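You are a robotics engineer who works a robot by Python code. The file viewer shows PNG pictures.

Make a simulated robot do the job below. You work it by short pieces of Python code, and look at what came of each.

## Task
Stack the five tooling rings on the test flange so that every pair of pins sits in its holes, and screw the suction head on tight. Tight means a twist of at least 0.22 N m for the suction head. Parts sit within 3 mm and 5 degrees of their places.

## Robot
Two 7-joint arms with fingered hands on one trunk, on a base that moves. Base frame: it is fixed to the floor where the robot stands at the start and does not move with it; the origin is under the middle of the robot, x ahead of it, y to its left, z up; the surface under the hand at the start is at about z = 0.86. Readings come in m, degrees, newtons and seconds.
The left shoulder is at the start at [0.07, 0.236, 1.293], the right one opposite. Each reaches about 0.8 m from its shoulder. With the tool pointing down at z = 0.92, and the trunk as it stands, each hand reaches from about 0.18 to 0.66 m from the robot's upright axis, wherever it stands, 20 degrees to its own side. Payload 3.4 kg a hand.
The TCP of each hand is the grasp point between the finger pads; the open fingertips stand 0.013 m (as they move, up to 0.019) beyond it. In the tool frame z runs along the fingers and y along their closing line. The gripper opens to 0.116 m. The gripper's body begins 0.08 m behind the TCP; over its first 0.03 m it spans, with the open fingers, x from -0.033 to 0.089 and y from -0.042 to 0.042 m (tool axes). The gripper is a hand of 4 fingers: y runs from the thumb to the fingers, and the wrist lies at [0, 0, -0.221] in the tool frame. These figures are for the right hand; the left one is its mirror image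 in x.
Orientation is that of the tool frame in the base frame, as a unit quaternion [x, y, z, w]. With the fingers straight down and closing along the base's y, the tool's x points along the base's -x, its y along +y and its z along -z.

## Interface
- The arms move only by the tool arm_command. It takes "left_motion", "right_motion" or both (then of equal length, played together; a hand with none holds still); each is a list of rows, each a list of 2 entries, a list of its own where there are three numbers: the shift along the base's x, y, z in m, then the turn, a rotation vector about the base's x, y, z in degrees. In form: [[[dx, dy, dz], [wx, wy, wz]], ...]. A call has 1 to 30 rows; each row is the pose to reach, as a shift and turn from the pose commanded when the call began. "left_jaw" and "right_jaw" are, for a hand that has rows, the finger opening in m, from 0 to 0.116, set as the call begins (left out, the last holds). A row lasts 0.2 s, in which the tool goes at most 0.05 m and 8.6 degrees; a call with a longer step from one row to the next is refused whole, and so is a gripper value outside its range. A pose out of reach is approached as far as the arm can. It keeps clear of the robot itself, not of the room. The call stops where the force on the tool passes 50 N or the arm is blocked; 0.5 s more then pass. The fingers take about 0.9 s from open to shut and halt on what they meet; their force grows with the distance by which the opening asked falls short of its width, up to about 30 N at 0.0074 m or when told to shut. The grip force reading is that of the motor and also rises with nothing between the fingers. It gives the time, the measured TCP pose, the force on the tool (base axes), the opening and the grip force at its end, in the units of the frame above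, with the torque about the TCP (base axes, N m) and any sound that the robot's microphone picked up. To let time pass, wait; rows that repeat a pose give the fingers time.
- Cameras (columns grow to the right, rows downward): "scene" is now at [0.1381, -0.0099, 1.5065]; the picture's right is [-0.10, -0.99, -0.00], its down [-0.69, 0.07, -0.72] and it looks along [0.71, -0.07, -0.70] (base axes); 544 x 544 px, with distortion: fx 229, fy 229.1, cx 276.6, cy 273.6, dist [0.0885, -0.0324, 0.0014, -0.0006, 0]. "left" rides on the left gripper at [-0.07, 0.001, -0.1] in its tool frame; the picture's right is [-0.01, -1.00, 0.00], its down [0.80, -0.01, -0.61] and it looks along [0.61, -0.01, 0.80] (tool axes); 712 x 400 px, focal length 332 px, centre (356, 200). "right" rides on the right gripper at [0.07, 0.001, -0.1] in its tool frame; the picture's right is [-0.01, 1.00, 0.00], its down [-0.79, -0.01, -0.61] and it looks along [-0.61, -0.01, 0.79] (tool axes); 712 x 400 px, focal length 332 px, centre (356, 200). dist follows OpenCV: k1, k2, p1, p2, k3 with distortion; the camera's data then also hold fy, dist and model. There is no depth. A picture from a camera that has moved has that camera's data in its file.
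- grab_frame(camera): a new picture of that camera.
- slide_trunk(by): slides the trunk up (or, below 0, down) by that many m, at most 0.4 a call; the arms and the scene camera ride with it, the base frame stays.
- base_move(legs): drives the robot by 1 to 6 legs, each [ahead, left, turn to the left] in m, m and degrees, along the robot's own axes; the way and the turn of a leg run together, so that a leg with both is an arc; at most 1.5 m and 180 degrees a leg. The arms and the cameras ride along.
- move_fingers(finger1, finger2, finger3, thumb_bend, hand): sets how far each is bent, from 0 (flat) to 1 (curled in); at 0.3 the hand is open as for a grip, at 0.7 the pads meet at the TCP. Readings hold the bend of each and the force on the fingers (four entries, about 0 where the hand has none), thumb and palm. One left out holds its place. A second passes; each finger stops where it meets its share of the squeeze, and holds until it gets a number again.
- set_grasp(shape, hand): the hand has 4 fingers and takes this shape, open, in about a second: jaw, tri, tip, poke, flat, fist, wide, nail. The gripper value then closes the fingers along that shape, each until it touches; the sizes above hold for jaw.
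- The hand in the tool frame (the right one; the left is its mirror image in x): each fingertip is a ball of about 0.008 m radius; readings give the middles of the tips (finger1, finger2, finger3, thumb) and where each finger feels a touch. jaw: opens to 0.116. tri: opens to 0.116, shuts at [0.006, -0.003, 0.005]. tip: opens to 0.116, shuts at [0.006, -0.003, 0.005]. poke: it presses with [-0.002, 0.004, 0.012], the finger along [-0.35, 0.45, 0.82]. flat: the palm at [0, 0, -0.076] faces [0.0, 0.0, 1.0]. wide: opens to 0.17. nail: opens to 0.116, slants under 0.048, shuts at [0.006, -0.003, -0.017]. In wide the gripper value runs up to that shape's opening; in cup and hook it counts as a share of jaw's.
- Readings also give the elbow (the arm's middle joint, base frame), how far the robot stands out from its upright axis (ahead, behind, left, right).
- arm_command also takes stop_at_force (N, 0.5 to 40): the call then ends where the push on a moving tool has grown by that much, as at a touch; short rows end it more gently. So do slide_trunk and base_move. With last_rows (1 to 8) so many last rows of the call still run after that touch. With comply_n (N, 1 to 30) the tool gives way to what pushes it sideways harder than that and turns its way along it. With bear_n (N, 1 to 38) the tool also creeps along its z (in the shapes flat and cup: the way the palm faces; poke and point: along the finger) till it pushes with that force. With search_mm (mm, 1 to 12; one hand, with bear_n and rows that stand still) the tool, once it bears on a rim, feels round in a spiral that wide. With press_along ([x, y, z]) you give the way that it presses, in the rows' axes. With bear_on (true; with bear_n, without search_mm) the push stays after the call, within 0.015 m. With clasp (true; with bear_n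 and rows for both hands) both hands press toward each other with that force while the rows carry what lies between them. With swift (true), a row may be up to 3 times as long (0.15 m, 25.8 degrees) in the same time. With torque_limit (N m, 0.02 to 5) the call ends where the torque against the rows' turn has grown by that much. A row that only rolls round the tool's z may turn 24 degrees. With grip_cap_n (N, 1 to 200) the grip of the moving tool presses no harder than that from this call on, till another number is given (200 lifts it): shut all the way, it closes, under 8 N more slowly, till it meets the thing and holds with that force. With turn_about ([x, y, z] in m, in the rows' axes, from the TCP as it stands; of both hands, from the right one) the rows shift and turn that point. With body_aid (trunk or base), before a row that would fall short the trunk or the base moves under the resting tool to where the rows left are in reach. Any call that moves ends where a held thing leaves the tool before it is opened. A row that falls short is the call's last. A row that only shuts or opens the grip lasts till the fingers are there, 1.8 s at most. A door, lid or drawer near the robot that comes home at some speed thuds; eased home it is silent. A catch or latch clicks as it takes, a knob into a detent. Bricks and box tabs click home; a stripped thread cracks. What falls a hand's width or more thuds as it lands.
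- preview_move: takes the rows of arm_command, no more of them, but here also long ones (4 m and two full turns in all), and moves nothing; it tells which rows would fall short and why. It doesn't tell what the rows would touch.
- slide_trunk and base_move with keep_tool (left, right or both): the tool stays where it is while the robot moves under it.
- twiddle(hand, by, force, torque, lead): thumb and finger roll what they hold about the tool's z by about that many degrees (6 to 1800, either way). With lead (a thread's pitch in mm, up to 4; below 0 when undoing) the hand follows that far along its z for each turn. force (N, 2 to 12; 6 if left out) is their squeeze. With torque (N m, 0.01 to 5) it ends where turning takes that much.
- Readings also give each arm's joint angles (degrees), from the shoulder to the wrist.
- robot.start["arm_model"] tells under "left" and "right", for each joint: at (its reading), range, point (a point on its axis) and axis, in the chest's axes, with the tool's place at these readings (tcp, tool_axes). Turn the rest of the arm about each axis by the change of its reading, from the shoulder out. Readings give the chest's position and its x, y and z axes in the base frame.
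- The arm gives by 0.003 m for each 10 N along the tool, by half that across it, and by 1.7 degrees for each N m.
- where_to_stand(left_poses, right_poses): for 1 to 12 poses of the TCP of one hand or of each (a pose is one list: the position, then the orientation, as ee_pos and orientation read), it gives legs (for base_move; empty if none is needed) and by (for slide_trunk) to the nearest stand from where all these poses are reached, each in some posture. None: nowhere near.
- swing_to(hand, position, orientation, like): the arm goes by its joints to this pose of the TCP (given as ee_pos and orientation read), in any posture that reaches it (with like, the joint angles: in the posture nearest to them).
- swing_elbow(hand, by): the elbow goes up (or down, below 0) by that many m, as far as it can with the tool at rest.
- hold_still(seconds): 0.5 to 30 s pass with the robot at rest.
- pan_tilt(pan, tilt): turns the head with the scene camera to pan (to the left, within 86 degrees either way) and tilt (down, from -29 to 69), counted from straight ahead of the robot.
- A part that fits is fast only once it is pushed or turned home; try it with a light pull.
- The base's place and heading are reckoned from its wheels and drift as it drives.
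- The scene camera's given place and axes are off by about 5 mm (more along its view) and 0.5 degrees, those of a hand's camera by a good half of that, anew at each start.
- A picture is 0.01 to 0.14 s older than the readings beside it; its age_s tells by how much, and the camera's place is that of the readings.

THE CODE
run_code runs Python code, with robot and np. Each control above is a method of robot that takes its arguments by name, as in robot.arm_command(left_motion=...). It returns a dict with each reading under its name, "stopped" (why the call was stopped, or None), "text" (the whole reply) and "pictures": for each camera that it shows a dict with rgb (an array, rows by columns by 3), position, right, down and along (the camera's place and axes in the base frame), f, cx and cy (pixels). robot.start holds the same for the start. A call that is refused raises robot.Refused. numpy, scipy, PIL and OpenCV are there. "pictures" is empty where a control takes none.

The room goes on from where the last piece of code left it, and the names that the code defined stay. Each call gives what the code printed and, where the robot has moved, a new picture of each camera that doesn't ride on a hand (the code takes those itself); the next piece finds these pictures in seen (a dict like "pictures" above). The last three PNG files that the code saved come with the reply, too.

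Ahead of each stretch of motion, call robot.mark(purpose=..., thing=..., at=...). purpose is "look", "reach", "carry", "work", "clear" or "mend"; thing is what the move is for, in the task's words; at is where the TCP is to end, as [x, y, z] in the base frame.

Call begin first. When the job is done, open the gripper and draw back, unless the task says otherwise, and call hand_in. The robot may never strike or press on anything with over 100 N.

Request:
begin()

```text
The code runs in /workdir/runs/start0.
t: 0.0
left_ee_pos: [0.5404, 0.0663, 1.268]
left_orientation: [0.0, 1.0, 0.001, -0.001]
left_force: [-0.6, -0.3, 0.3]
left_wrist_torque: [-0.02, 0.02, -0.01]
left_width: 0.1158
left_grip_force: 0.0
left_shape: jaw
left_bend: [0.3, 0.3, 0.3, 0.3]
left_finger forces: [0.1, 0.0, 0.0, 0.0, 0.1, 0.0]
left_fingertips: [[-0.0185, 0.0662, 0.0051], [0.0193, 0.0656, 0.0048], [0.0184, -0.0663, 0.0047], [-0.0188, -0.0661, 0.0052]]
left_joint angles: [104.3, 10.8, -73.7, 57.6, -87.9, 113.4, -40.7]
left_elbow: [0.3334, 0.2606, 1.3657]
right_ee_pos: [0.3531, -0.2742, 1.2662]
right_orientation: [0.001, 1.0, 0.001, 0.0]
right_force: [-0.3, -0.8, -0.1]
right_wrist_torque: [0.0, 0.02, 0.01]
right_width: 0.116
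right_grip_force: 0.0
right_shape: jaw
right_bend: [0.3, 0.3, 0.3, 0.3]
right_finger forces: [0.0, 0.0, 0.1, 0.0, 0.1, 0.1]
right_fingertips: [[0.0189, 0.0661, 0.0053], [-0.0191, 0.0661, 0.0054], [-0.0195, -0.0661, 0.0047], [0.0192, -0.0658, 0.0052]]
right_joint angles: [-1.5, 126.3, 27.3, 119.2, -46.8, 90.7, 129.2]
right_elbow: [0.0993, -0.4493, 1.4656]
trunk travel left (down, up): [-0.8, 0.14]
robot x, y, heading: [0.0029, -0.0002, -0.2]
stands out: [0.635, 0.263, 0.333, 0.528]
chest position: [0.0028, 0.0001, 1.2929]
chest axes: [[1.0, 0.0, -0.0026], [0.0, 1.0, 0.0009], [0.0026, -0.0009, 1.0]]
head pan, tilt: [-5.8, 44.0]
at 0 s; pictures: scene
```

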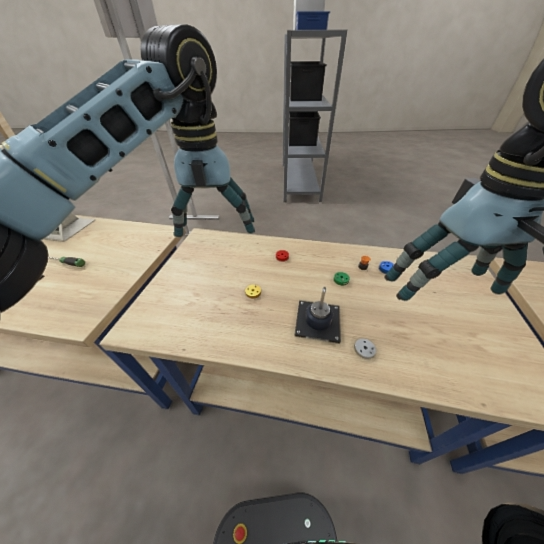

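```python
import cv2, json, os
from PIL import Image
print(robot.start.keys())
print(robot.start['text'])
def save(rgb,name,box=None,s=1):
    im=rgb
    if box is not None: im=im[box[1]:box[3],box[0]:box[2]]
    if s!=1: im=cv2.resize(im,None,fx=s,fy=s,interpolation=cv2.INTER_CUBIC)
    Image.fromarray(im).save(name)
P={}
for c in ['scene','left','right']:
    r=robot.grab_frame(camera=c)
    P[c]=r['pictures'][c]
    print(c,{k:v for k,v in P[c].items() if k!='rgb'})
save(P['scene']['rgb'],'s.png',(230,230,410,380),6)
save(P['left']['rgb'],'l.png',None,2)
save(P['right']['rgb'],'r.png',None,2)
print(robot.start['arm_model'])
```

```text
dict_keys(['stopped', 'text', 't', 'left_ee_pos', 'left_orientation', 'left_force', 'left_wrist_torque', 'left_width', 'left_grip_force', 'left_shape', 'left_bend', 'left_finger forces', 'left_fingertips', 'left_joint angles', 'left_elbow', 'right_ee_pos', 'right_orientation', 'right_force', 'right_wrist_torque', 'right_width', 'right_grip_force', 'right_shape', 'right_bend', 'right_finger forces', 'right_fingertips', 'right_joint angles', 'right_elbow', 'trunk travel left (down, up)', 'robot x, y, heading', 'stands out', 'chest position', 'chest axes', 'head pan, tilt', 'pictures', 'arm_model'])
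t: 0.0
left_ee_pos: [0.5404, 0.0663, 1.268]
left_orientation: [0.0, 1.0, 0.001, -0.001]
left_force: [-0.6, -0.3, 0.3]
left_wrist_torque: [-0.02, 0.02, -0.01]
left_width: 0.1158
left_grip_force: 0.0
left_shape: jaw
left_bend: [0.3, 0.3, 0.3, 0.3]
left_finger forces: [0.1, 0.0, 0.0, 0.0, 0.1, 0.0]
left_fingertips: [[-0.0185, 0.0662, 0.0051], [0.0193, 0.0656, 0.0048], [0.0184, -0.0663, 0.0047], [-0.0188, -0.0661, 0.0052]]
left_joint angles: [104.3, 10.8, -73.7, 57.6, -87.9, 113.4, -40.7]
left_elbow: [0.3334, 0.2606, 1.3657]
right_ee_pos: [0.3531, -0.2742, 1.2662]
right_orientation: [0.001, 1.0, 0.001, 0.0]
right_force: [-0.3, -0.8, -0.1]
right_wrist_torque: [0.0, 0.02, 0.01]
right_width: 0.116
right_grip_force: 0.0
right_shape: jaw
right_bend: [0.3, 0.3, 0.3, 0.3]
right_finger forces: [0.0, 0.0, 0.1, 0.0, 0.1, 0.1]
right_fingertips: [[0.0189, 0.0661, 0.0053], [-0.0191, 0.0661, 0.0054], [-0.0195, -0.0661, 0.0047], [0.0192, -0.0658, 0.0052]]
right_joint angles: [-1.5, 126.3, 27.3, 119.2, -46.8, 90.7, 129.2]
right_elbow: [0.0993, -0.4493, 1.4656]
trunk travel left (down, up): [-0.8, 0.14]
robot x, y, heading: [0.0029, -0.0002, -0.2]
stands out: [0.635, 0.263, 0.333, 0.528]
chest position: [0.0028, 0.0001, 1.2929]
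chest axes: [[1.0, 0.0, -0.0026], [0.0, 1.0, 0.0009], [0.0026, -0.0009, 1.0]]
head pan, tilt: [-5.8, 44.0]
scene {'position': array([ 0.1381, -0.0099,  1.5065]), 'right': array([-1.007e-01, -9.949e-01, -7.000e-04]), 'down': array([-0.6924,  0.0706, -0.7181]), 'along': array([ 0.7145, -0.0718, -0.696 ]), 'f': 229.0, 'cx': 276.6, 'cy': 273.6, 'fy': 229.1, 'dist': array([ 0.0885, -0.0324,  0.0014, -0.0006,  0.    ]), 'model': 'radial', 'age_s': 0.034}
left {'position': array([0.6088, 0.0684, 1.3654]), 'right': array([ 8.7e-03, -1.0e+00,  3.0e-04]), 'down': array([-0.7943, -0.0067,  0.6075]), 'along': array([-0.6074, -0.0055, -0.7943]), 'f': 332.0, 'cx': 356.0, 'cy': 200.0, 'age_s': 0.031}
right {'position': array([ 0.2823, -0.2757,  1.3672]), 'right': array([ 1.180e-02,  9.999e-01, -3.000e-04]), 'down': array([ 0.7953, -0.0092,  0.6061]), 'along': array([ 0.606 , -0.0074, -0.7953]), 'f': 332.0, 'cx': 356.0, 'cy': 200.0, 'age_s': 0.018}
{'left': {'at': [104.33, 10.79, -73.66, 57.59, -87.87, 113.39, -40.73], 'range': [[-66.0, 170.0], [-23.0, 147.0], [-147.0, 147.0], [2.0, 144.0], [-164.0, 164.0], [-115.0, 115.0], [-172.0, 172.0]], 'point': [[0.0667, 0.1704, 0.0001], [0.0667, 0.2373, 0.0], [0.1447, 0.2527, 0.0202], [0.3298, 0.2616, 0.0763], [0.4092, 0.2131, 0.1162], [0.5325, 0.0696, 0.1988], [0.5327, 0.0696, 0.1438]], 'axis': [[0.0, -1.0, 0.0009], [-0.2501, 0.0009, 0.9682], [-0.9511, -0.1874, -0.2455], [0.2909, -0.2773, -0.9157], [-0.5973, 0.6951, -0.4002], [0.7577, 0.6526, 0.0026], [-0.0043, 0.0009, 1.0]], 'slides': [False, False, False, False, False, False, False], 'tcp': [0.5334, 0.0694, -0.0226], 'tool_axes': [[-1.0, -0.0001, -0.0043], [-0.0001, 1.0, -0.0009], [0.0043, -0.0009, -1.0]]}, 'right': {'at': [-1.52, 126.28, 27.35, 119.19, -46.81, 90.69, 129.2], 'range': [[-66.0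, 170.0], [-23.0, 147.0], [-147.0, 147.0], [2.0, 144.0], [-164.0, 164.0], [-115.0, 115.0], [-172.0, 172.0]], 'point': [[0.0667, -0.168, 0.0004], [0.0667, -0.2349, 0.0005], [0.0678, -0.301, 0.0491], [0.0963, -0.4474, 0.1725], [0.1845, -0.4025, 0.1937], [0.3447, -0.2724, 0.1969], [0.345, -0.2724, 0.1419]], 'axis': [[0.0, -1.0, 0.0009], [-0.9997, 0.0, 0.024], [0.0142, -0.8055, 0.5924], [-0.4421, 0.5263, 0.7263], [0.7761, 0.6305, 0.0155], [-0.6305, 0.7762, -0.0038], [0.0051, -0.0008, -1.0]], 'slides': [False, False, False, False, False, False, False], 'tcp': [0.3458, -0.2726, -0.0245], 'tool_axes': [[-1.0, 0.0021, -0.0051], [0.0021, 1.0, -0.0008], [0.0051, -0.0008, -1.0]]}}
at 0 s; pictures: s.png, l.png, r.png
```

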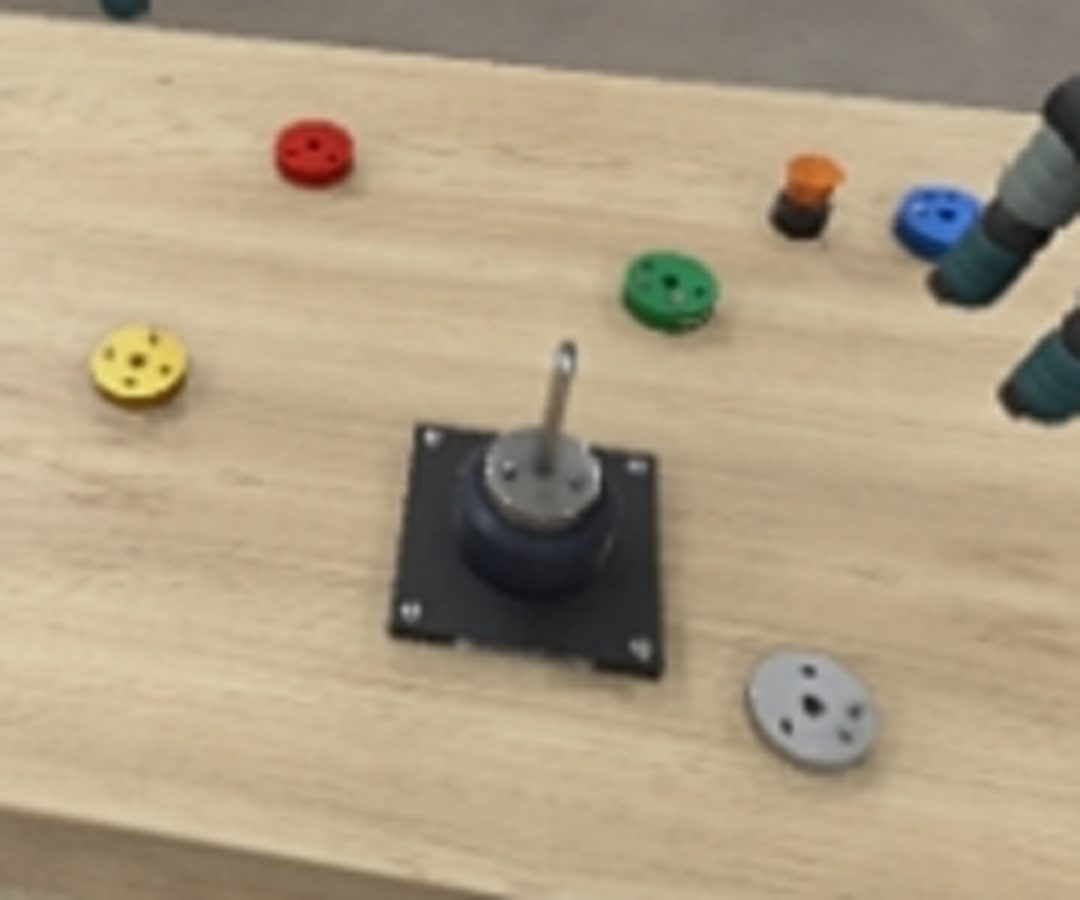

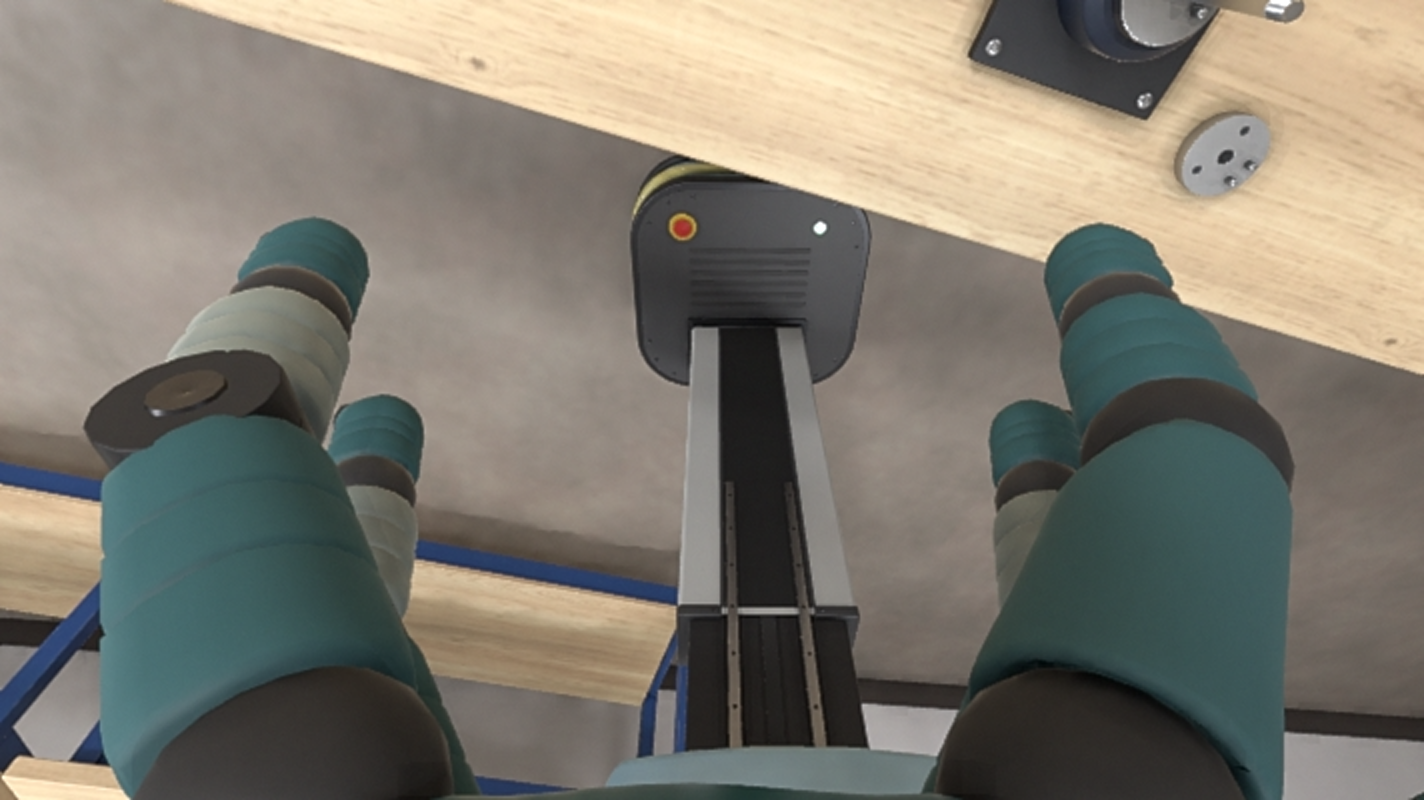

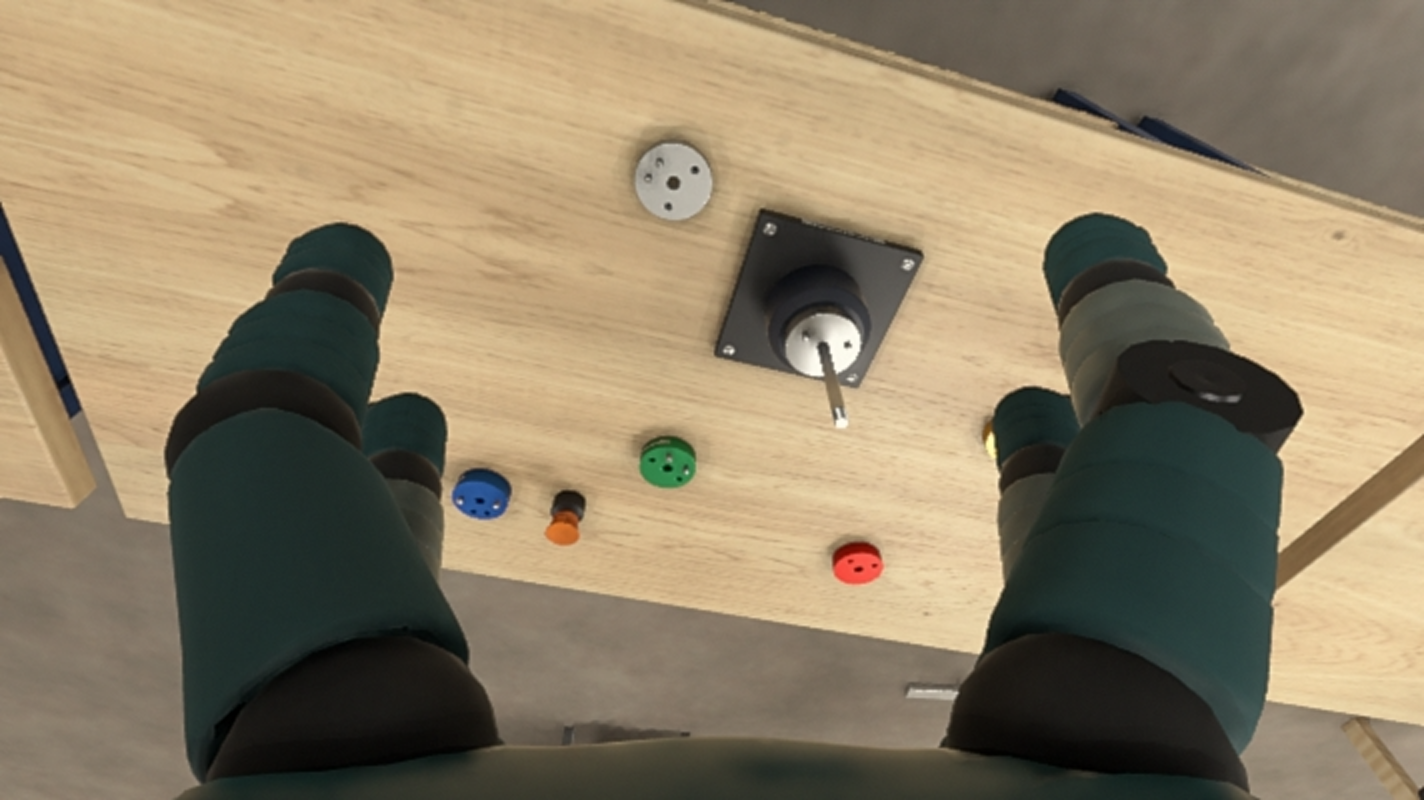

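```python
from scipy.spatial.transform import Rotation as Rot
from scipy.optimize import least_squares
np.set_printoptions(precision=4,suppress=True,linewidth=160)
def proj(c,X):
    X=np.asarray(X,float); d=X-c['position']
    z=d@c['along']; x=(d@c['right'])/z; y=(d@c['down'])/z
    if 'dist' in c:
        k1,k2,p1,p2,k3=c['dist']; r2=x*x+y*y; f=1+k1*r2+k2*r2**2+k3*r2**3
        x,y=x*f+2*p1*x*y+p2*(r2+2*x*x), y*f+p1*(r2+2*y*y)+2*p2*x*y
    return np.stack([c['f']*x+c['cx'],c.get('fy',c['f'])*y+c['cy']],-1)
def ray(c,u,v):
    if 'dist' in c:
        K=np.array([[c['f'],0,c['cx']],[0,c['fy'],c['cy']],[0,0,1]])
        x,y=cv2.undistortPoints(np.array([[[u,v]]],float),K,np.array(c['dist']))[0,0]
    else: x,y=(u-c['cx'])/c['f'],(v-c['cy'])/c['f']
    d=c['along']+x*c['right']+y*c['down']; return d/np.linalg.norm(d)
def onz(c,u,v,z):
    d=ray(c,u,v); return c['position']+d*(z-c['position'][2])/d[2]
def tri(obs):
    A=np.zeros((3,3));b=np.zeros(3)
    for c,u,v in obs:
        d=ray(c,u,v);M=np.eye(3)-np.outer(d,d);A+=M;b+=M@c['position']
    X=np.linalg.solve(A,b); return X,[np.round(proj(c,X)-[u,v],1) for c,u,v in obs]
def ortho(c,cen,z,half=0.04,n=480):
    # picture: right = +x, up = +y
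    a=(np.arange(n)+.5)/n*2*half-half
    xx,yy=np.meshgrid(cen[0]+a,cen[1]-a)
    uv=proj(c,np.stack([xx,yy,np.full_like(xx,z)],-1)).astype(np.float32)
    return cv2.remap(c['rgb'],uv[...,0],uv[...,1],cv2.INTER_CUBIC)
S,R,L=P['scene'],P['right'],P['left']
def s6(u,v): return (230+(u+.5)/6-.5,230+(v+.5)/6-.5)
def h2(u,v): return ((u+.5)/2-.5,(v+.5)/2-.5)
pts={'grey':((813,706),(673,183),(1225,157)),'green':((671,283),(667,468),None),'blue':((946,214),(480,501),None),'red':((313,146),(858,569),None),'head':((815,175),(562,532),None),'posttop':((567,349),(841,423),(1295,9)),'postbase':((544,468),(823,346),None),
'screw1':((641,648),(770,229),(1145,101)),'screw2':((411,611),(908,264),(993,47)),'screw3':((637,466),(728,350),None),'screw4':((432,437),(852,378),None)}
for k,(a,b,c) in pts.items():
    o=[(S,*s6(*a)),(R,*h2(*b))]
    if c: o.append((L,*h2(*c)))
    print(k,tri(o))
print(onz(S,*s6(137,360),0.87))
def crop(c,u,v,h=30,n=480):
    M=np.array([[2*h/n,0,u-h],[0,2*h/n,v-h]],float)
    return cv2.warpAffine(c['rgb'],M,(n,n),flags=cv2.INTER_CUBIC|cv2.WARP_INVERSE_MAP)
ims=[crop(R,*h2(*p),h=26) for p in [(673,183),(823,346),(667,463),(481,494),(858,563),(565,518)]]
save(np.vstack([np.hstack(ims[:3]),np.hstack(ims[3:])]),'a.png')
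ims=[crop(S,*s6(*p),h=14) for p in [(813,706),(544,468),(671,290),(940,220),(313,150),(137,365)]]
save(np.vstack([np.hstack(ims[:3]),np.hstack(ims[3:])]),'b.png')
```

```text
grey (array([ 0.4566, -0.308 ,  0.8672]), [array([ 0.7, -0.3]), array([-0.1,  0.5]), array([-2.3,  0.4])])
green (array([ 0.7522, -0.3283,  0.8653]), [array([0. , 0.1]), array([0. , 0.2])])
blue (array([ 0.797 , -0.5312,  0.8669]), [array([-0. ,  0.2]), array([-0. ,  0.3])])
red (array([ 0.919 , -0.1113,  0.8639]), [array([-0. ,  0.1]), array([0. , 0.3])])
head (array([ 0.8169, -0.4413,  0.8934]), [array([-0. ,  0.1]), array([-0. ,  0.2])])
posttop (array([ 0.5685, -0.1923,  1.0191]), [array([ 0.7, -0.5]), array([-0.1,  0.4]), array([-4.3,  0.9])])
postbase (array([ 0.5682, -0.1916,  0.9237]), [array([0.1, 0.3]), array([0.1, 0.5])])
screw1 (array([ 0.4944, -0.2332,  0.8675]), [array([ 0.7, -0.2]), array([-0.2,  0.7]), array([-2.5,  0.6])])
screw2 (array([ 0.5268, -0.1188,  0.8659]), [array([ 0.5, -0. ]), array([-0.5,  0.9]), array([-2. ,  0.9])])
screw3 (array([ 0.6121, -0.2656,  0.8598]), [array([0. , 0.2]), array([0.1, 0.3])])
screw4 (array([ 0.6424, -0.1501,  0.8628]), [array([0. , 0.1]), array([0. , 0.3])])
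[0.7157 0.0225 0.87  ]
at 0 s; pictures: a.png, b.png
```

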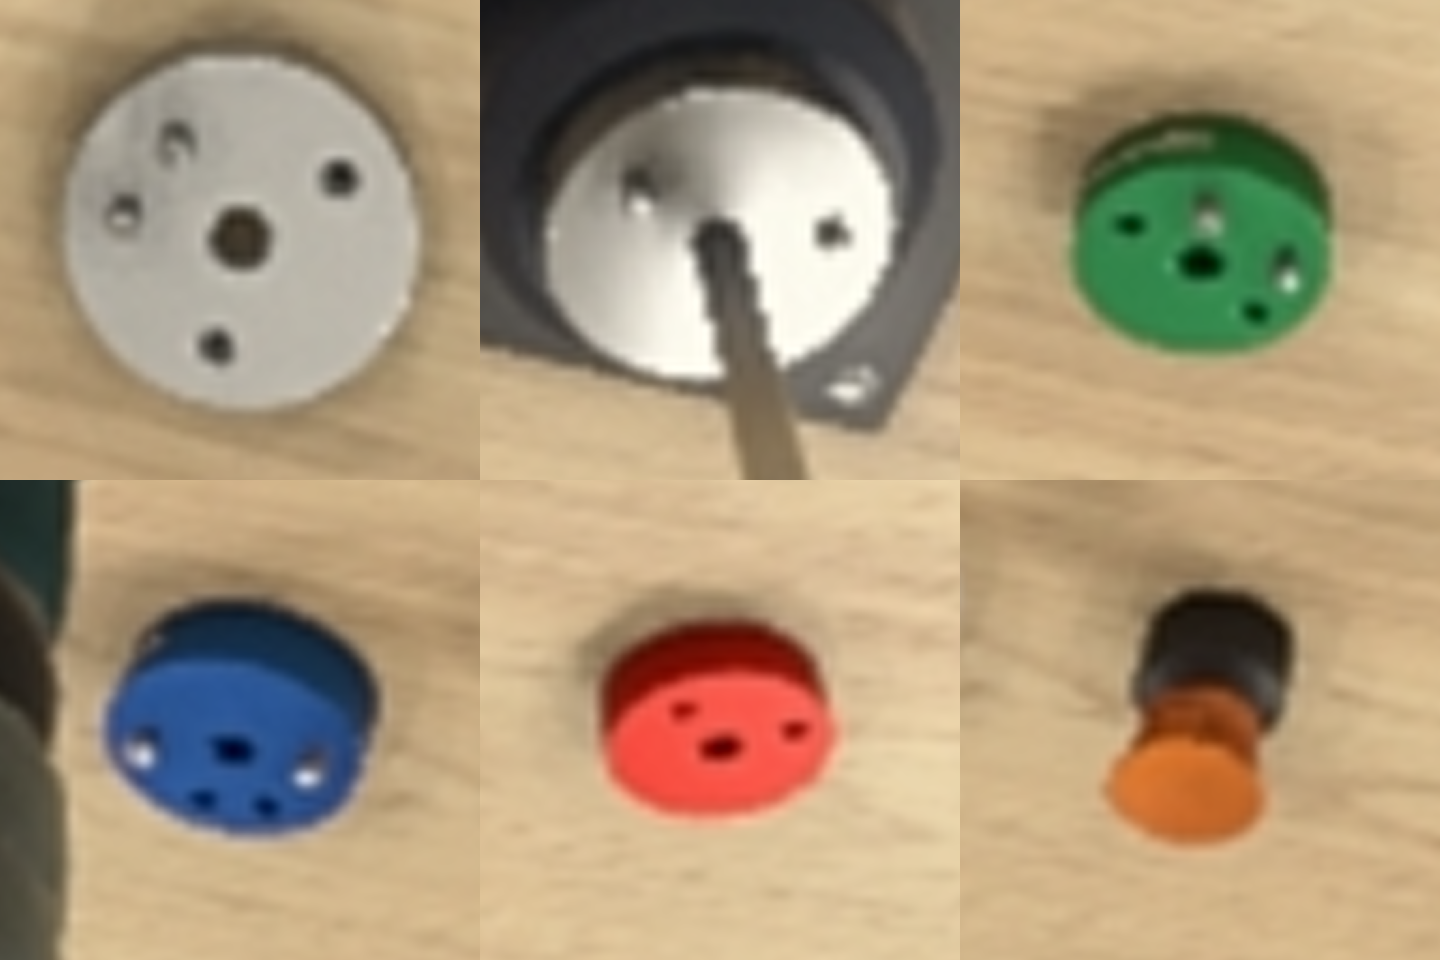

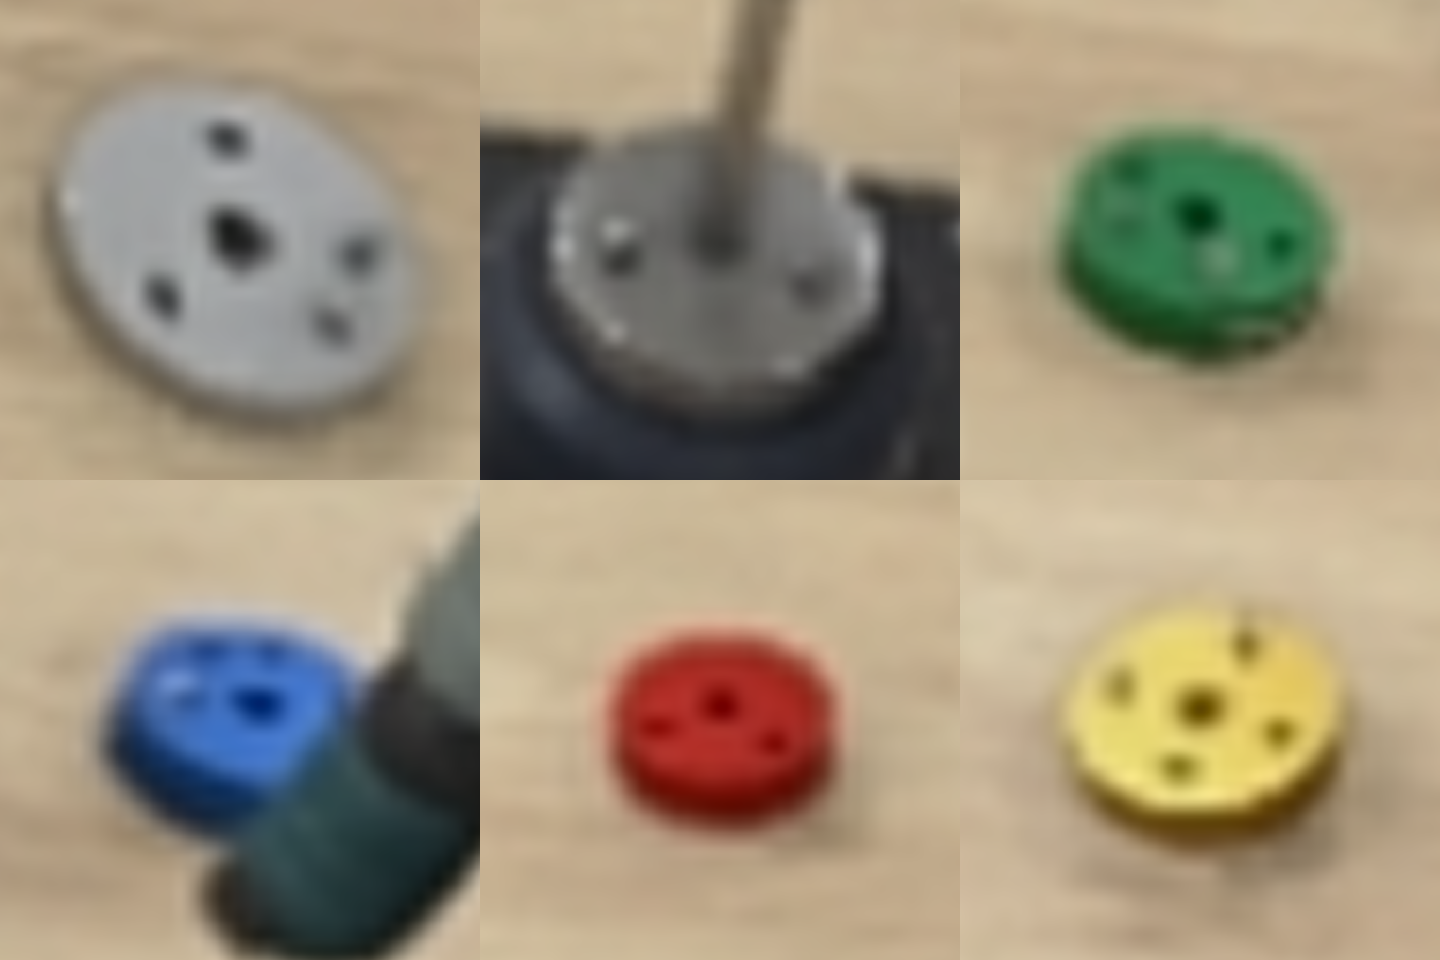

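```python
def lab(im,t):
    im=im.copy(); cv2.putText(im,t,(5,20),0,0.6,(255,0,255),2); return im
cen={'flange':(onz(R,*h2(823,346),.922),onz(S,*s6(544,468),.922)),'grey':(onz(R,*h2(673,183),.865),onz(S,*s6(813,706),.865)),'green':(onz(R,*h2(667,468),.87),onz(S,*s6(671,283),.87)),'blue':(onz(R,*h2(480,501),.872),onz(S,*s6(946,214),.872)),'red':(onz(R,*h2(858,569),.87),onz(S,*s6(313,146),.87)),'yellow':(None,onz(S,*s6(137,360),.87))}
print(cen)
ims=[lab(ortho(R,v[0],v[0][2]),k) for k,v in cen.items() if v[0] is not None]+[lab(ortho(S,cen['yellow'][1],.87),'yellow S')]
save(np.vstack([np.hstack(ims[:3]),np.hstack(ims[3:])]),'a.png')
ims=[lab(ortho(S,v[1],v[1][2]),k) for k,v in cen.items()]
save(np.vstack([np.hstack(ims[:3]),np.hstack(ims[3:])]),'b.png')
im=ortho(S,(0.65,-0.2),0.855,half=0.75,n=1000)
for x in np.arange(0,1.4,.1):
    u=int((x-.65+.75)/1.5*1000); cv2.line(im,(u,0),(u,999),(255,255,255),1); cv2.putText(im,'%.1f'%x,(u,15),0,.5,(255,0,255),1)
for y in np.arange(-.9,.6,.1):
    v=int((-.2+.75-y)/1.5*1000); cv2.line(im,(0,v),(999,v),(255,255,255),1); cv2.putText(im,'%.1f'%y,(0,v),0,.5,(255,0,255),1)
save(im,'c.png')
```

```text
{'flange': (array([ 0.5682, -0.1915,  0.922 ]), array([ 0.5705, -0.1922,  0.922 ])), 'grey': (array([ 0.4565, -0.308 ,  0.865 ]), array([ 0.4569, -0.3066,  0.865 ])), 'green': (array([ 0.7472, -0.3278,  0.87  ]), array([ 0.7483, -0.3261,  0.87  ])), 'blue': (array([ 0.7907, -0.5284,  0.872 ]), array([ 0.7928, -0.5275,  0.872 ])), 'red': (array([ 0.9104, -0.1134,  0.87  ]), array([ 0.9124, -0.1105,  0.87  ])), 'yellow': (None, array([0.7157, 0.0225, 0.87  ]))}
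at 0 s; pictures: a.png, b.png, c.png
```

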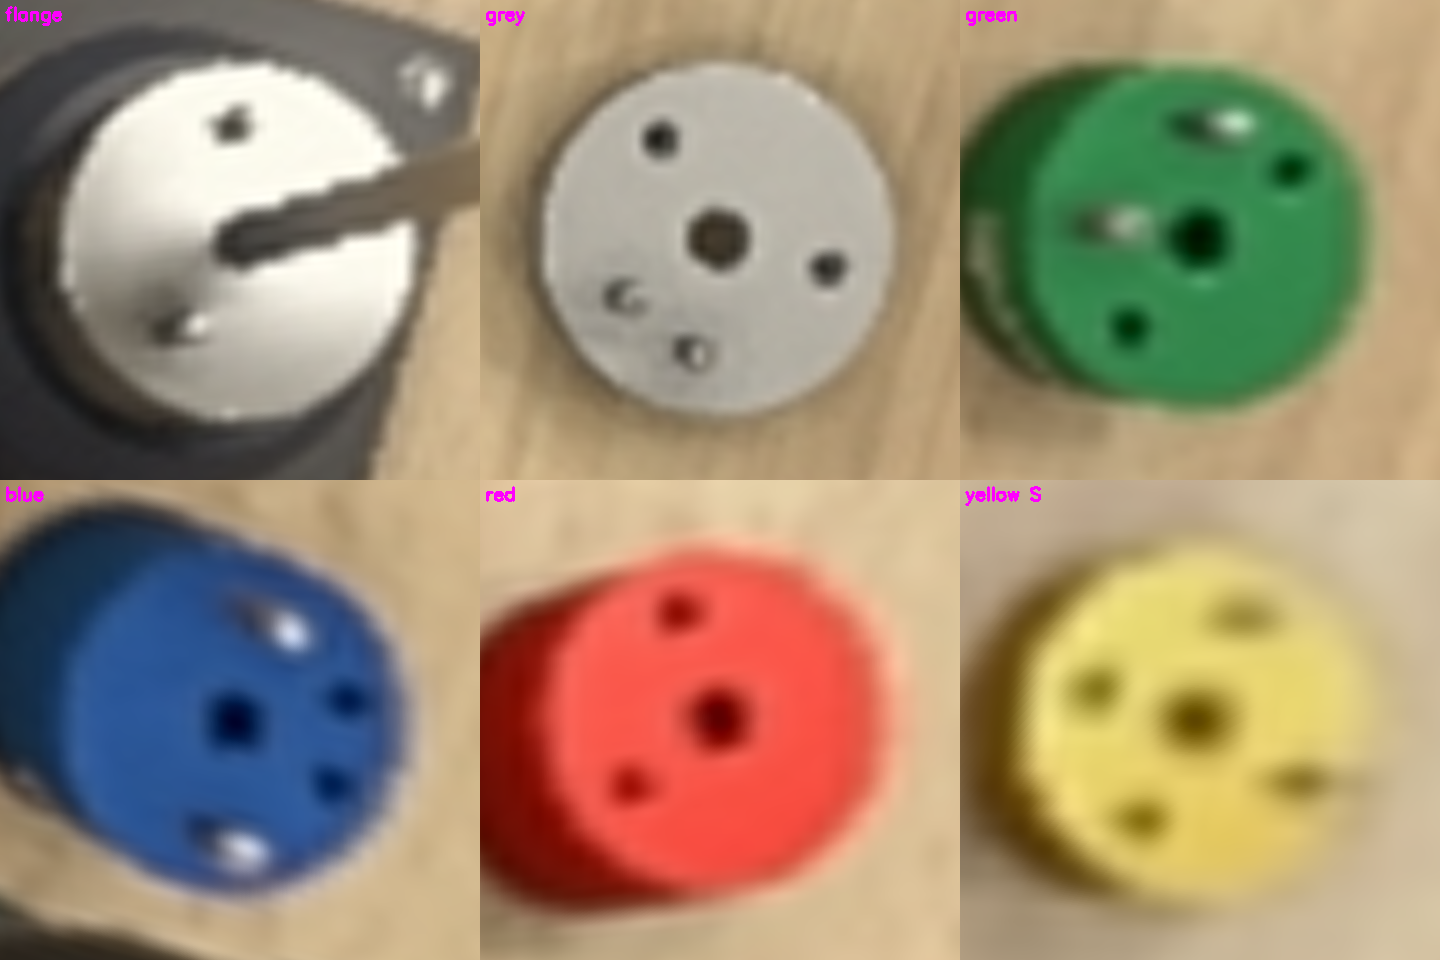

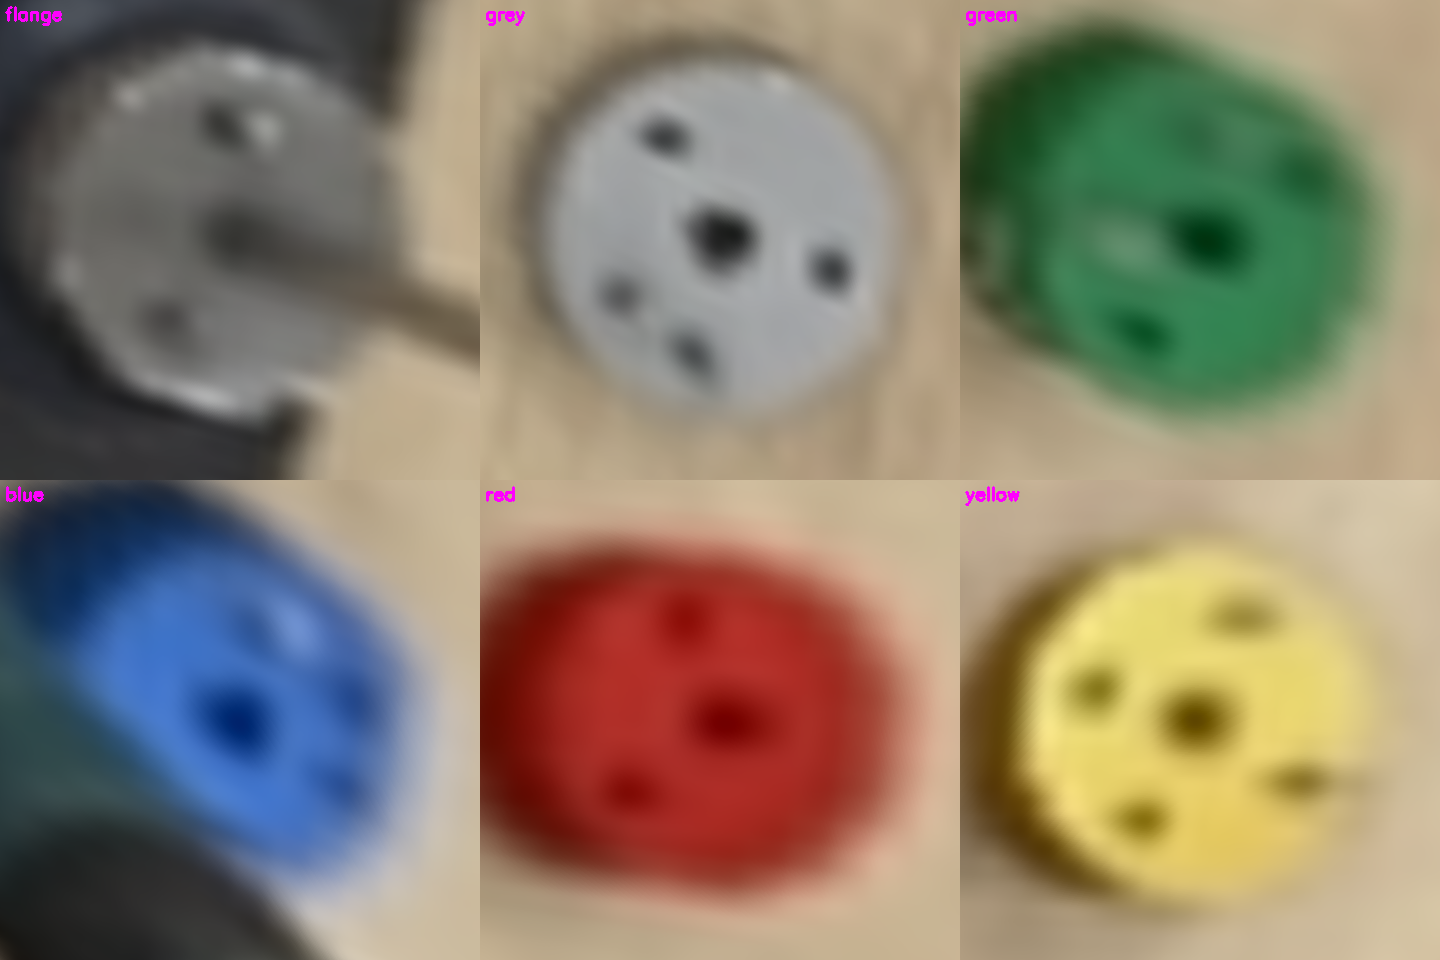

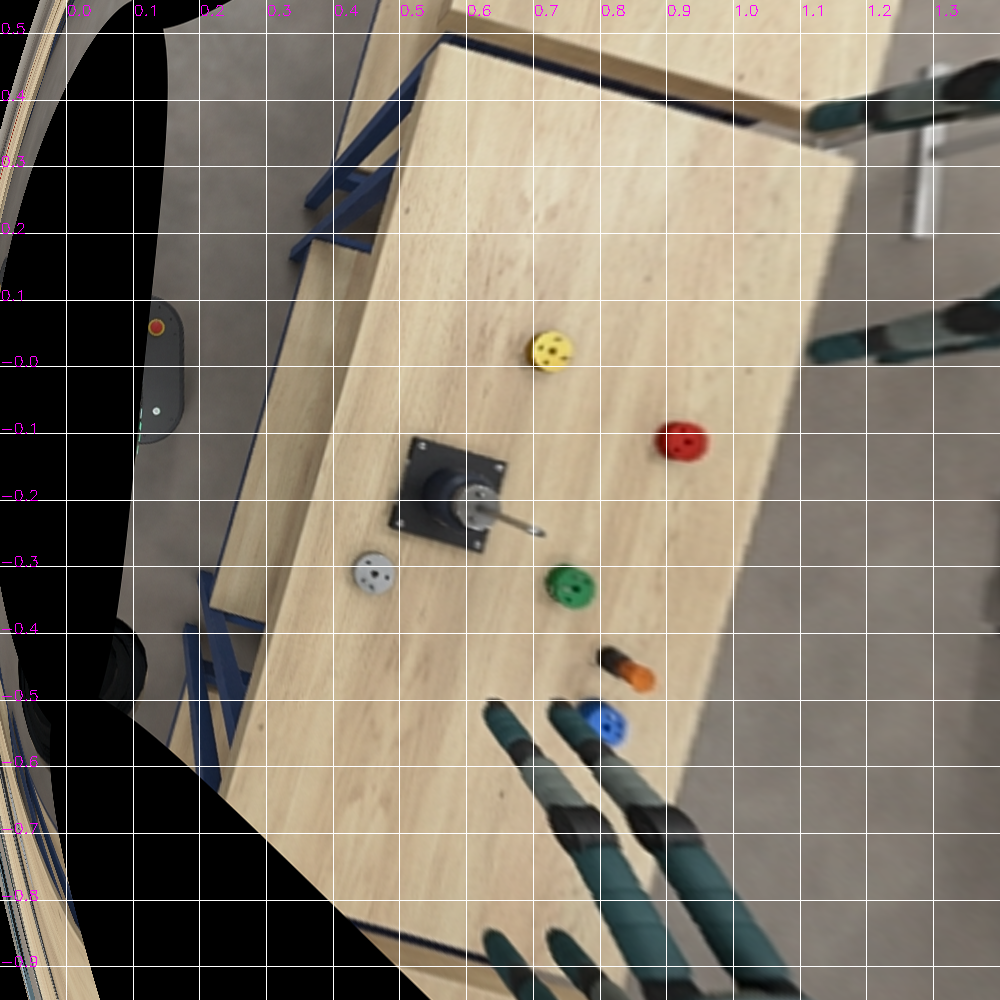

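```python
print(tri([(S,240,533),(L,*h2(682,227))]))
print(tri([(S,308,523),(L,*h2(820,228))]))
save(S['rgb'],'a.png',(60,300,544,544),3)
save(L['rgb'],'b.png',(280,50,480,400),4)
def q_down(yaw):  # yaw 0 = start orientation
    return (Rot.from_euler('z',yaw,degrees=True)*Rot.from_quat([0,1,0,0])).as_quat()
def pose(p,yaw): return [float(v) for v in list(p)+list(q_down(yaw))]
FL=np.array([0.568,-0.192])
tg={'grey':(0.457,-0.308),'blue':(0.795,-0.53),'green':(0.75,-0.328),'head':(0.79,-0.43),'red':(0.915,-0.112),'yellow':(0.716,0.0225)}
for k,v in tg.items():
    for hand in ['right','left']:
        r=robot.where_to_stand(**{hand+'_poses':[pose([*v,0.868],0),pose([*FL,1.05],0),pose([*FL,0.93],0)]})
        print(k,hand,r['text'])
```

```text
(array([0.1319, 0.1209, 0.2309]), [array([ 0.6, -0.2]), array([-0.6,  0.1])])
(array([ 0.131 , -0.1271,  0.228 ]), [array([ 0.6, -0.3]), array([-0.7,  0.1])])
grey right legs: [[0.075, 0.0, 0.0]]
by: 0.0
grey left legs: [[0.15, -0.15, 0.0]]
by: -0.1
blue right legs: [[0.15, -0.15, 0.0], [0.0, 0.0, 30.0]]
by: -0.2
blue left legs: [[0.075, -0.375, 0.0], [0.0, 0.0, -60.0]]
by: -0.2
green right legs: [[0.15, 0.0, 0.0], [0.0, 0.0, 30.0]]
by: -0.1
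green left legs: [[0.15, -0.075, 0.0], [0.0, 0.0, -60.0]]
by: -0.2
head right legs: [[0.15, -0.15, 0.0], [0.0, 0.0, 30.0]]
by: -0.2
head left legs: [[0.15, -0.15, 0.0], [0.0, 0.0, -90.0]]
by: -0.3
red right legs: [[0.225, 0.15, 0.0], [0.0, 0.0, 30.0]]
by: -0.2
red left legs: [[0.15, -0.075, 0.0], [0.0, 0.0, -60.0]]
by: -0.2
yellow right legs: [[0.225, 0.15, 0.0]]
by: -0.1
yellow left legs: [[0.15, -0.075, 0.0], [0.0, 0.0, -15.0]]
by: -0.1
at 0 s; pictures: scene, a.png, b.png
```

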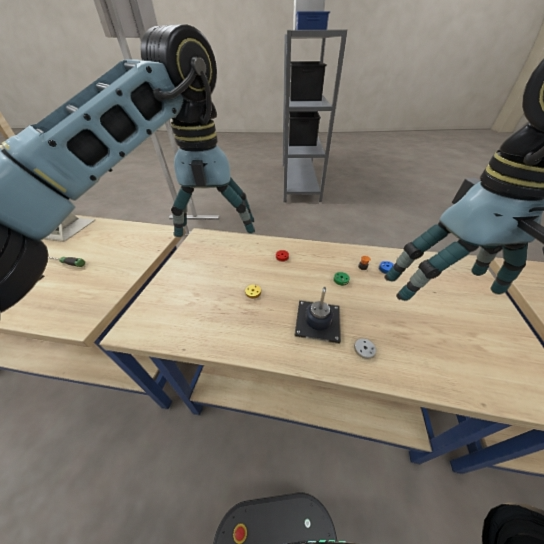

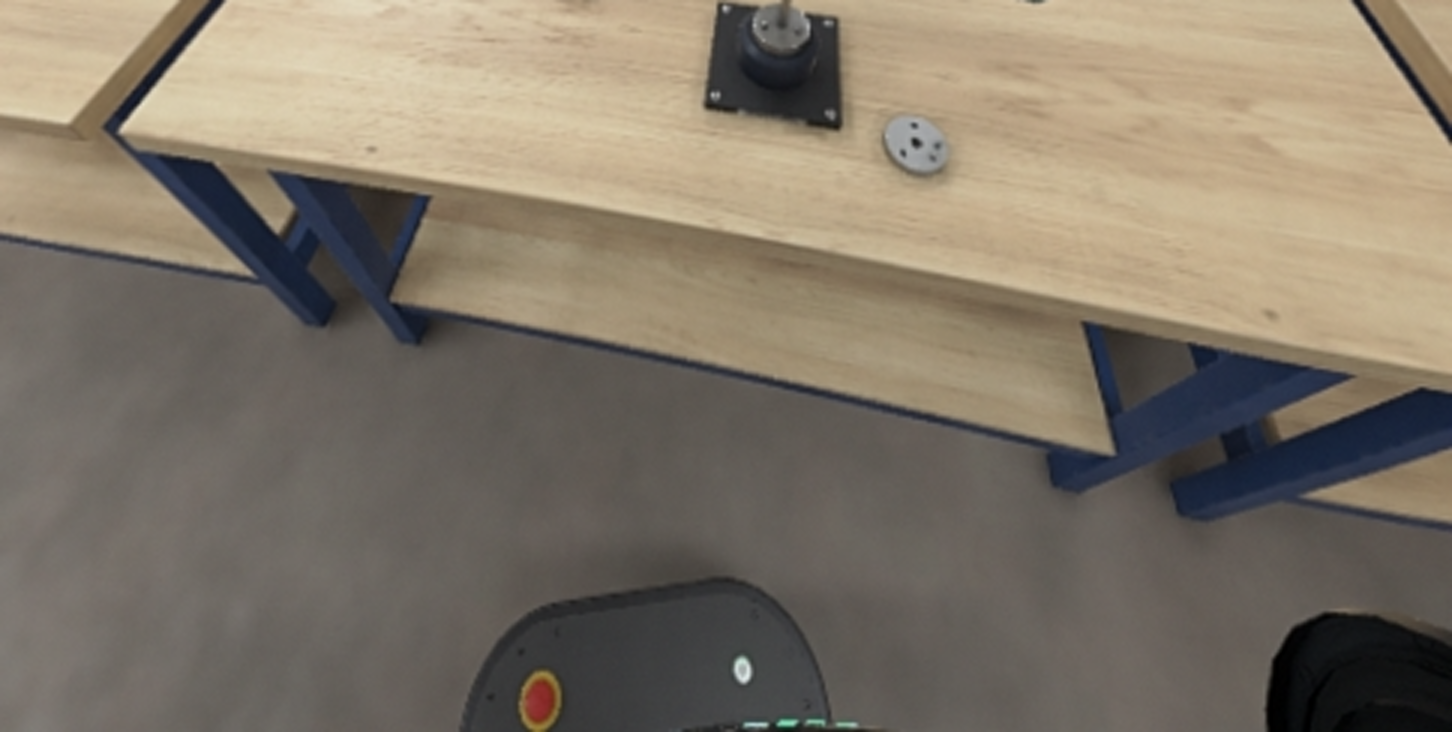

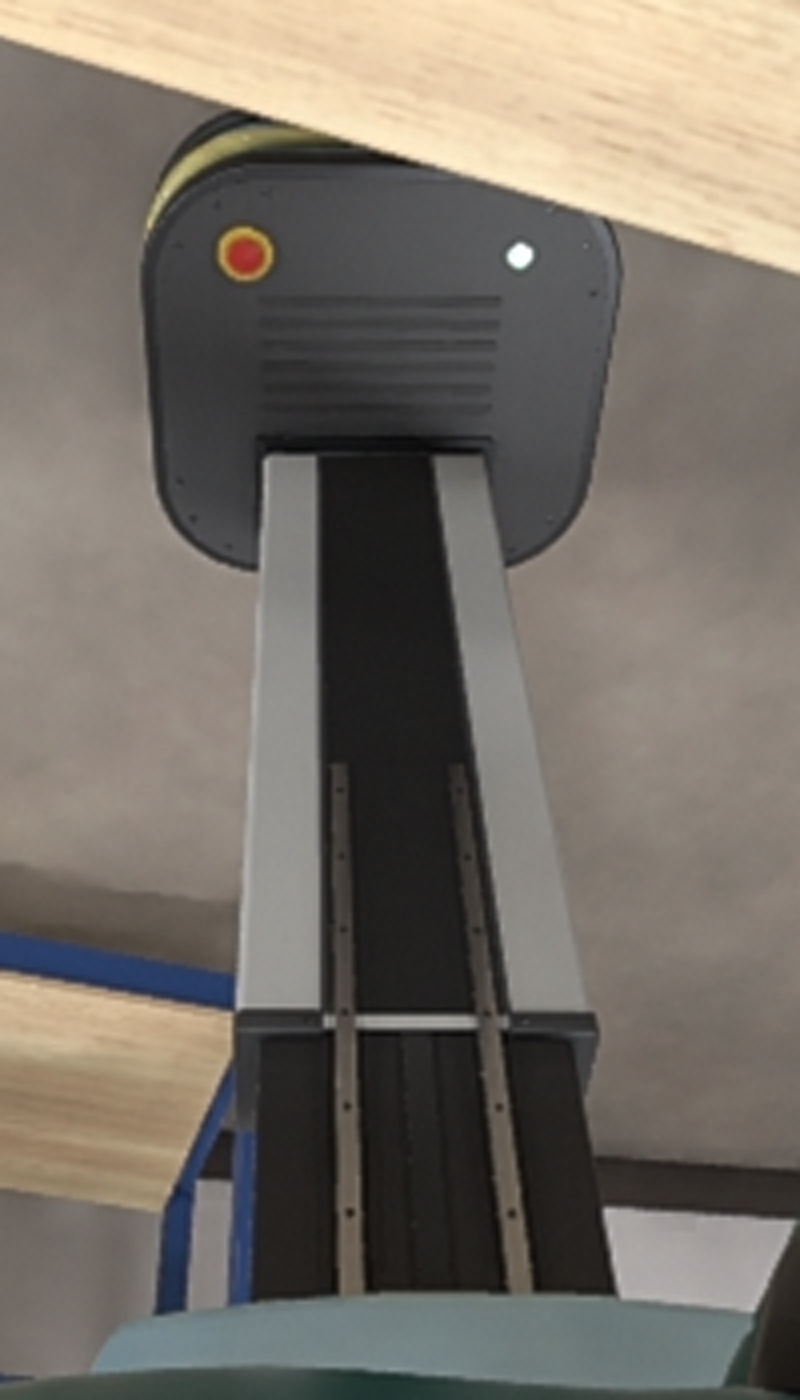

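```python
def s3(u,v): return (60+(u+.5)/3-.5,300+(v+.5)/3-.5)
def l4(u,v): return (280+(u+.5)/4-.5,50+(v+.5)/4-.5)
e1=onz(S,*s3(120,132),.855); e2=onz(S,*s3(1440,390),.855)
d=(e1-e2)[:2]; d/=np.linalg.norm(d); nrm=np.array([d[1],-d[0]]); print('edge',e1,e2,nrm,np.degrees(np.arctan2(nrm[1],nrm[0])))
def ab(p): return np.array([p[:2]@nrm,p[:2]@d,p[2]])
print('edge',ab(e1),ab(e2))
for p in [(403,343),(420,344),(425,318),(1053,488),(1080,491),(1048,457),(308,324),(1178,515)]: print('foot',p,ab(onz(S,*s3(*p),0)))
for z in [.1,.15,.2,.25]:
    print(z,ab(onz(S,*s3(392,303),z)),ab(onz(S,*s3(1115,456),z)),ab(onz(S,*s3(750,380),z)))
for p in [(560,600),(640,588),(720,577),(770,593),(810,650),(828,720),(490,650),(463,725)]: print('base',onz(S,*s3(*p),.22))
for p,z in [((230,112),.03),((230,112),.06),((170,160),.05),((260,125),.1),((300,163),.22),((145,260),.22),((620,270),.22),((160,500),.22),((250,570),.22),((370,450),.23)]: print('baseL',p,onz(L,*l4(*p),z))
```

```text
edge [0.5605 0.4826 0.855 ] [ 0.229  -0.6329  0.855 ] [ 0.9586 -0.2849] -16.5517784713376
edge [0.3998 0.6223 0.855 ] [ 0.3998 -0.5414  0.855 ]
foot (403, 343) [0.4533 0.5677 0.    ]
foot (420, 344) [0.4571 0.5355 0.    ]
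foot (425, 318) [0.4989 0.545  0.    ]
foot (1053, 488) [ 0.4665 -0.5839  0.    ]
foot (1080, 491) [ 0.4715 -0.6263  0.    ]
foot (1048, 457) [ 0.5076 -0.5852  0.    ]
foot (308, 324) [0.453 0.76  0.   ]
foot (1178, 515) [ 0.4711 -0.7728  0.    ]
0.1 [0.4874 0.5805 0.1   ] [ 0.5059 -0.6475  0.1   ] [ 0.4884 -0.0748  0.1   ]
0.15 [0.4749 0.5609 0.15  ] [ 0.4927 -0.6235  0.15  ] [ 0.4759 -0.071   0.15  ]
0.2 [0.4624 0.5414 0.2   ] [ 0.4796 -0.5994  0.2   ] [ 0.4633 -0.0673  0.2   ]
0.25 [0.4498 0.5218 0.25  ] [ 0.4664 -0.5753  0.25  ] [ 0.4508 -0.0636  0.25  ]
base [0.2141 0.1014 0.22  ]
base [ 0.2141 -0.0029  0.22  ]
base [ 0.2137 -0.109   0.22  ]
base [ 0.1929 -0.1713  0.22  ]
base [ 0.1391 -0.2097  0.22  ]
base [ 0.0811 -0.2159  0.22  ]
base [0.1797 0.1884 0.22  ]
base [0.1213 0.2161 0.22  ]
baseL (230, 112) [0.1955 0.139  0.03  ]
baseL (230, 112) [0.2048 0.1374 0.06  ]
baseL (170, 160) [0.1543 0.1988 0.05  ]
baseL (260, 125) [0.2054 0.1074 0.1   ]
baseL (300, 163) [0.2114 0.0694 0.22  ]
baseL (145, 260) [0.1218 0.2095 0.22  ]
baseL (620, 270) [ 0.1159 -0.223   0.22  ]
baseL (160, 500) [-0.1373  0.2109  0.22  ]
baseL (250, 570) [-0.2253  0.12    0.22  ]
baseL (370, 450) [-0.0701 -0.0017  0.23  ]
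at 0 s; pictures: none, as the robot has not moved
```

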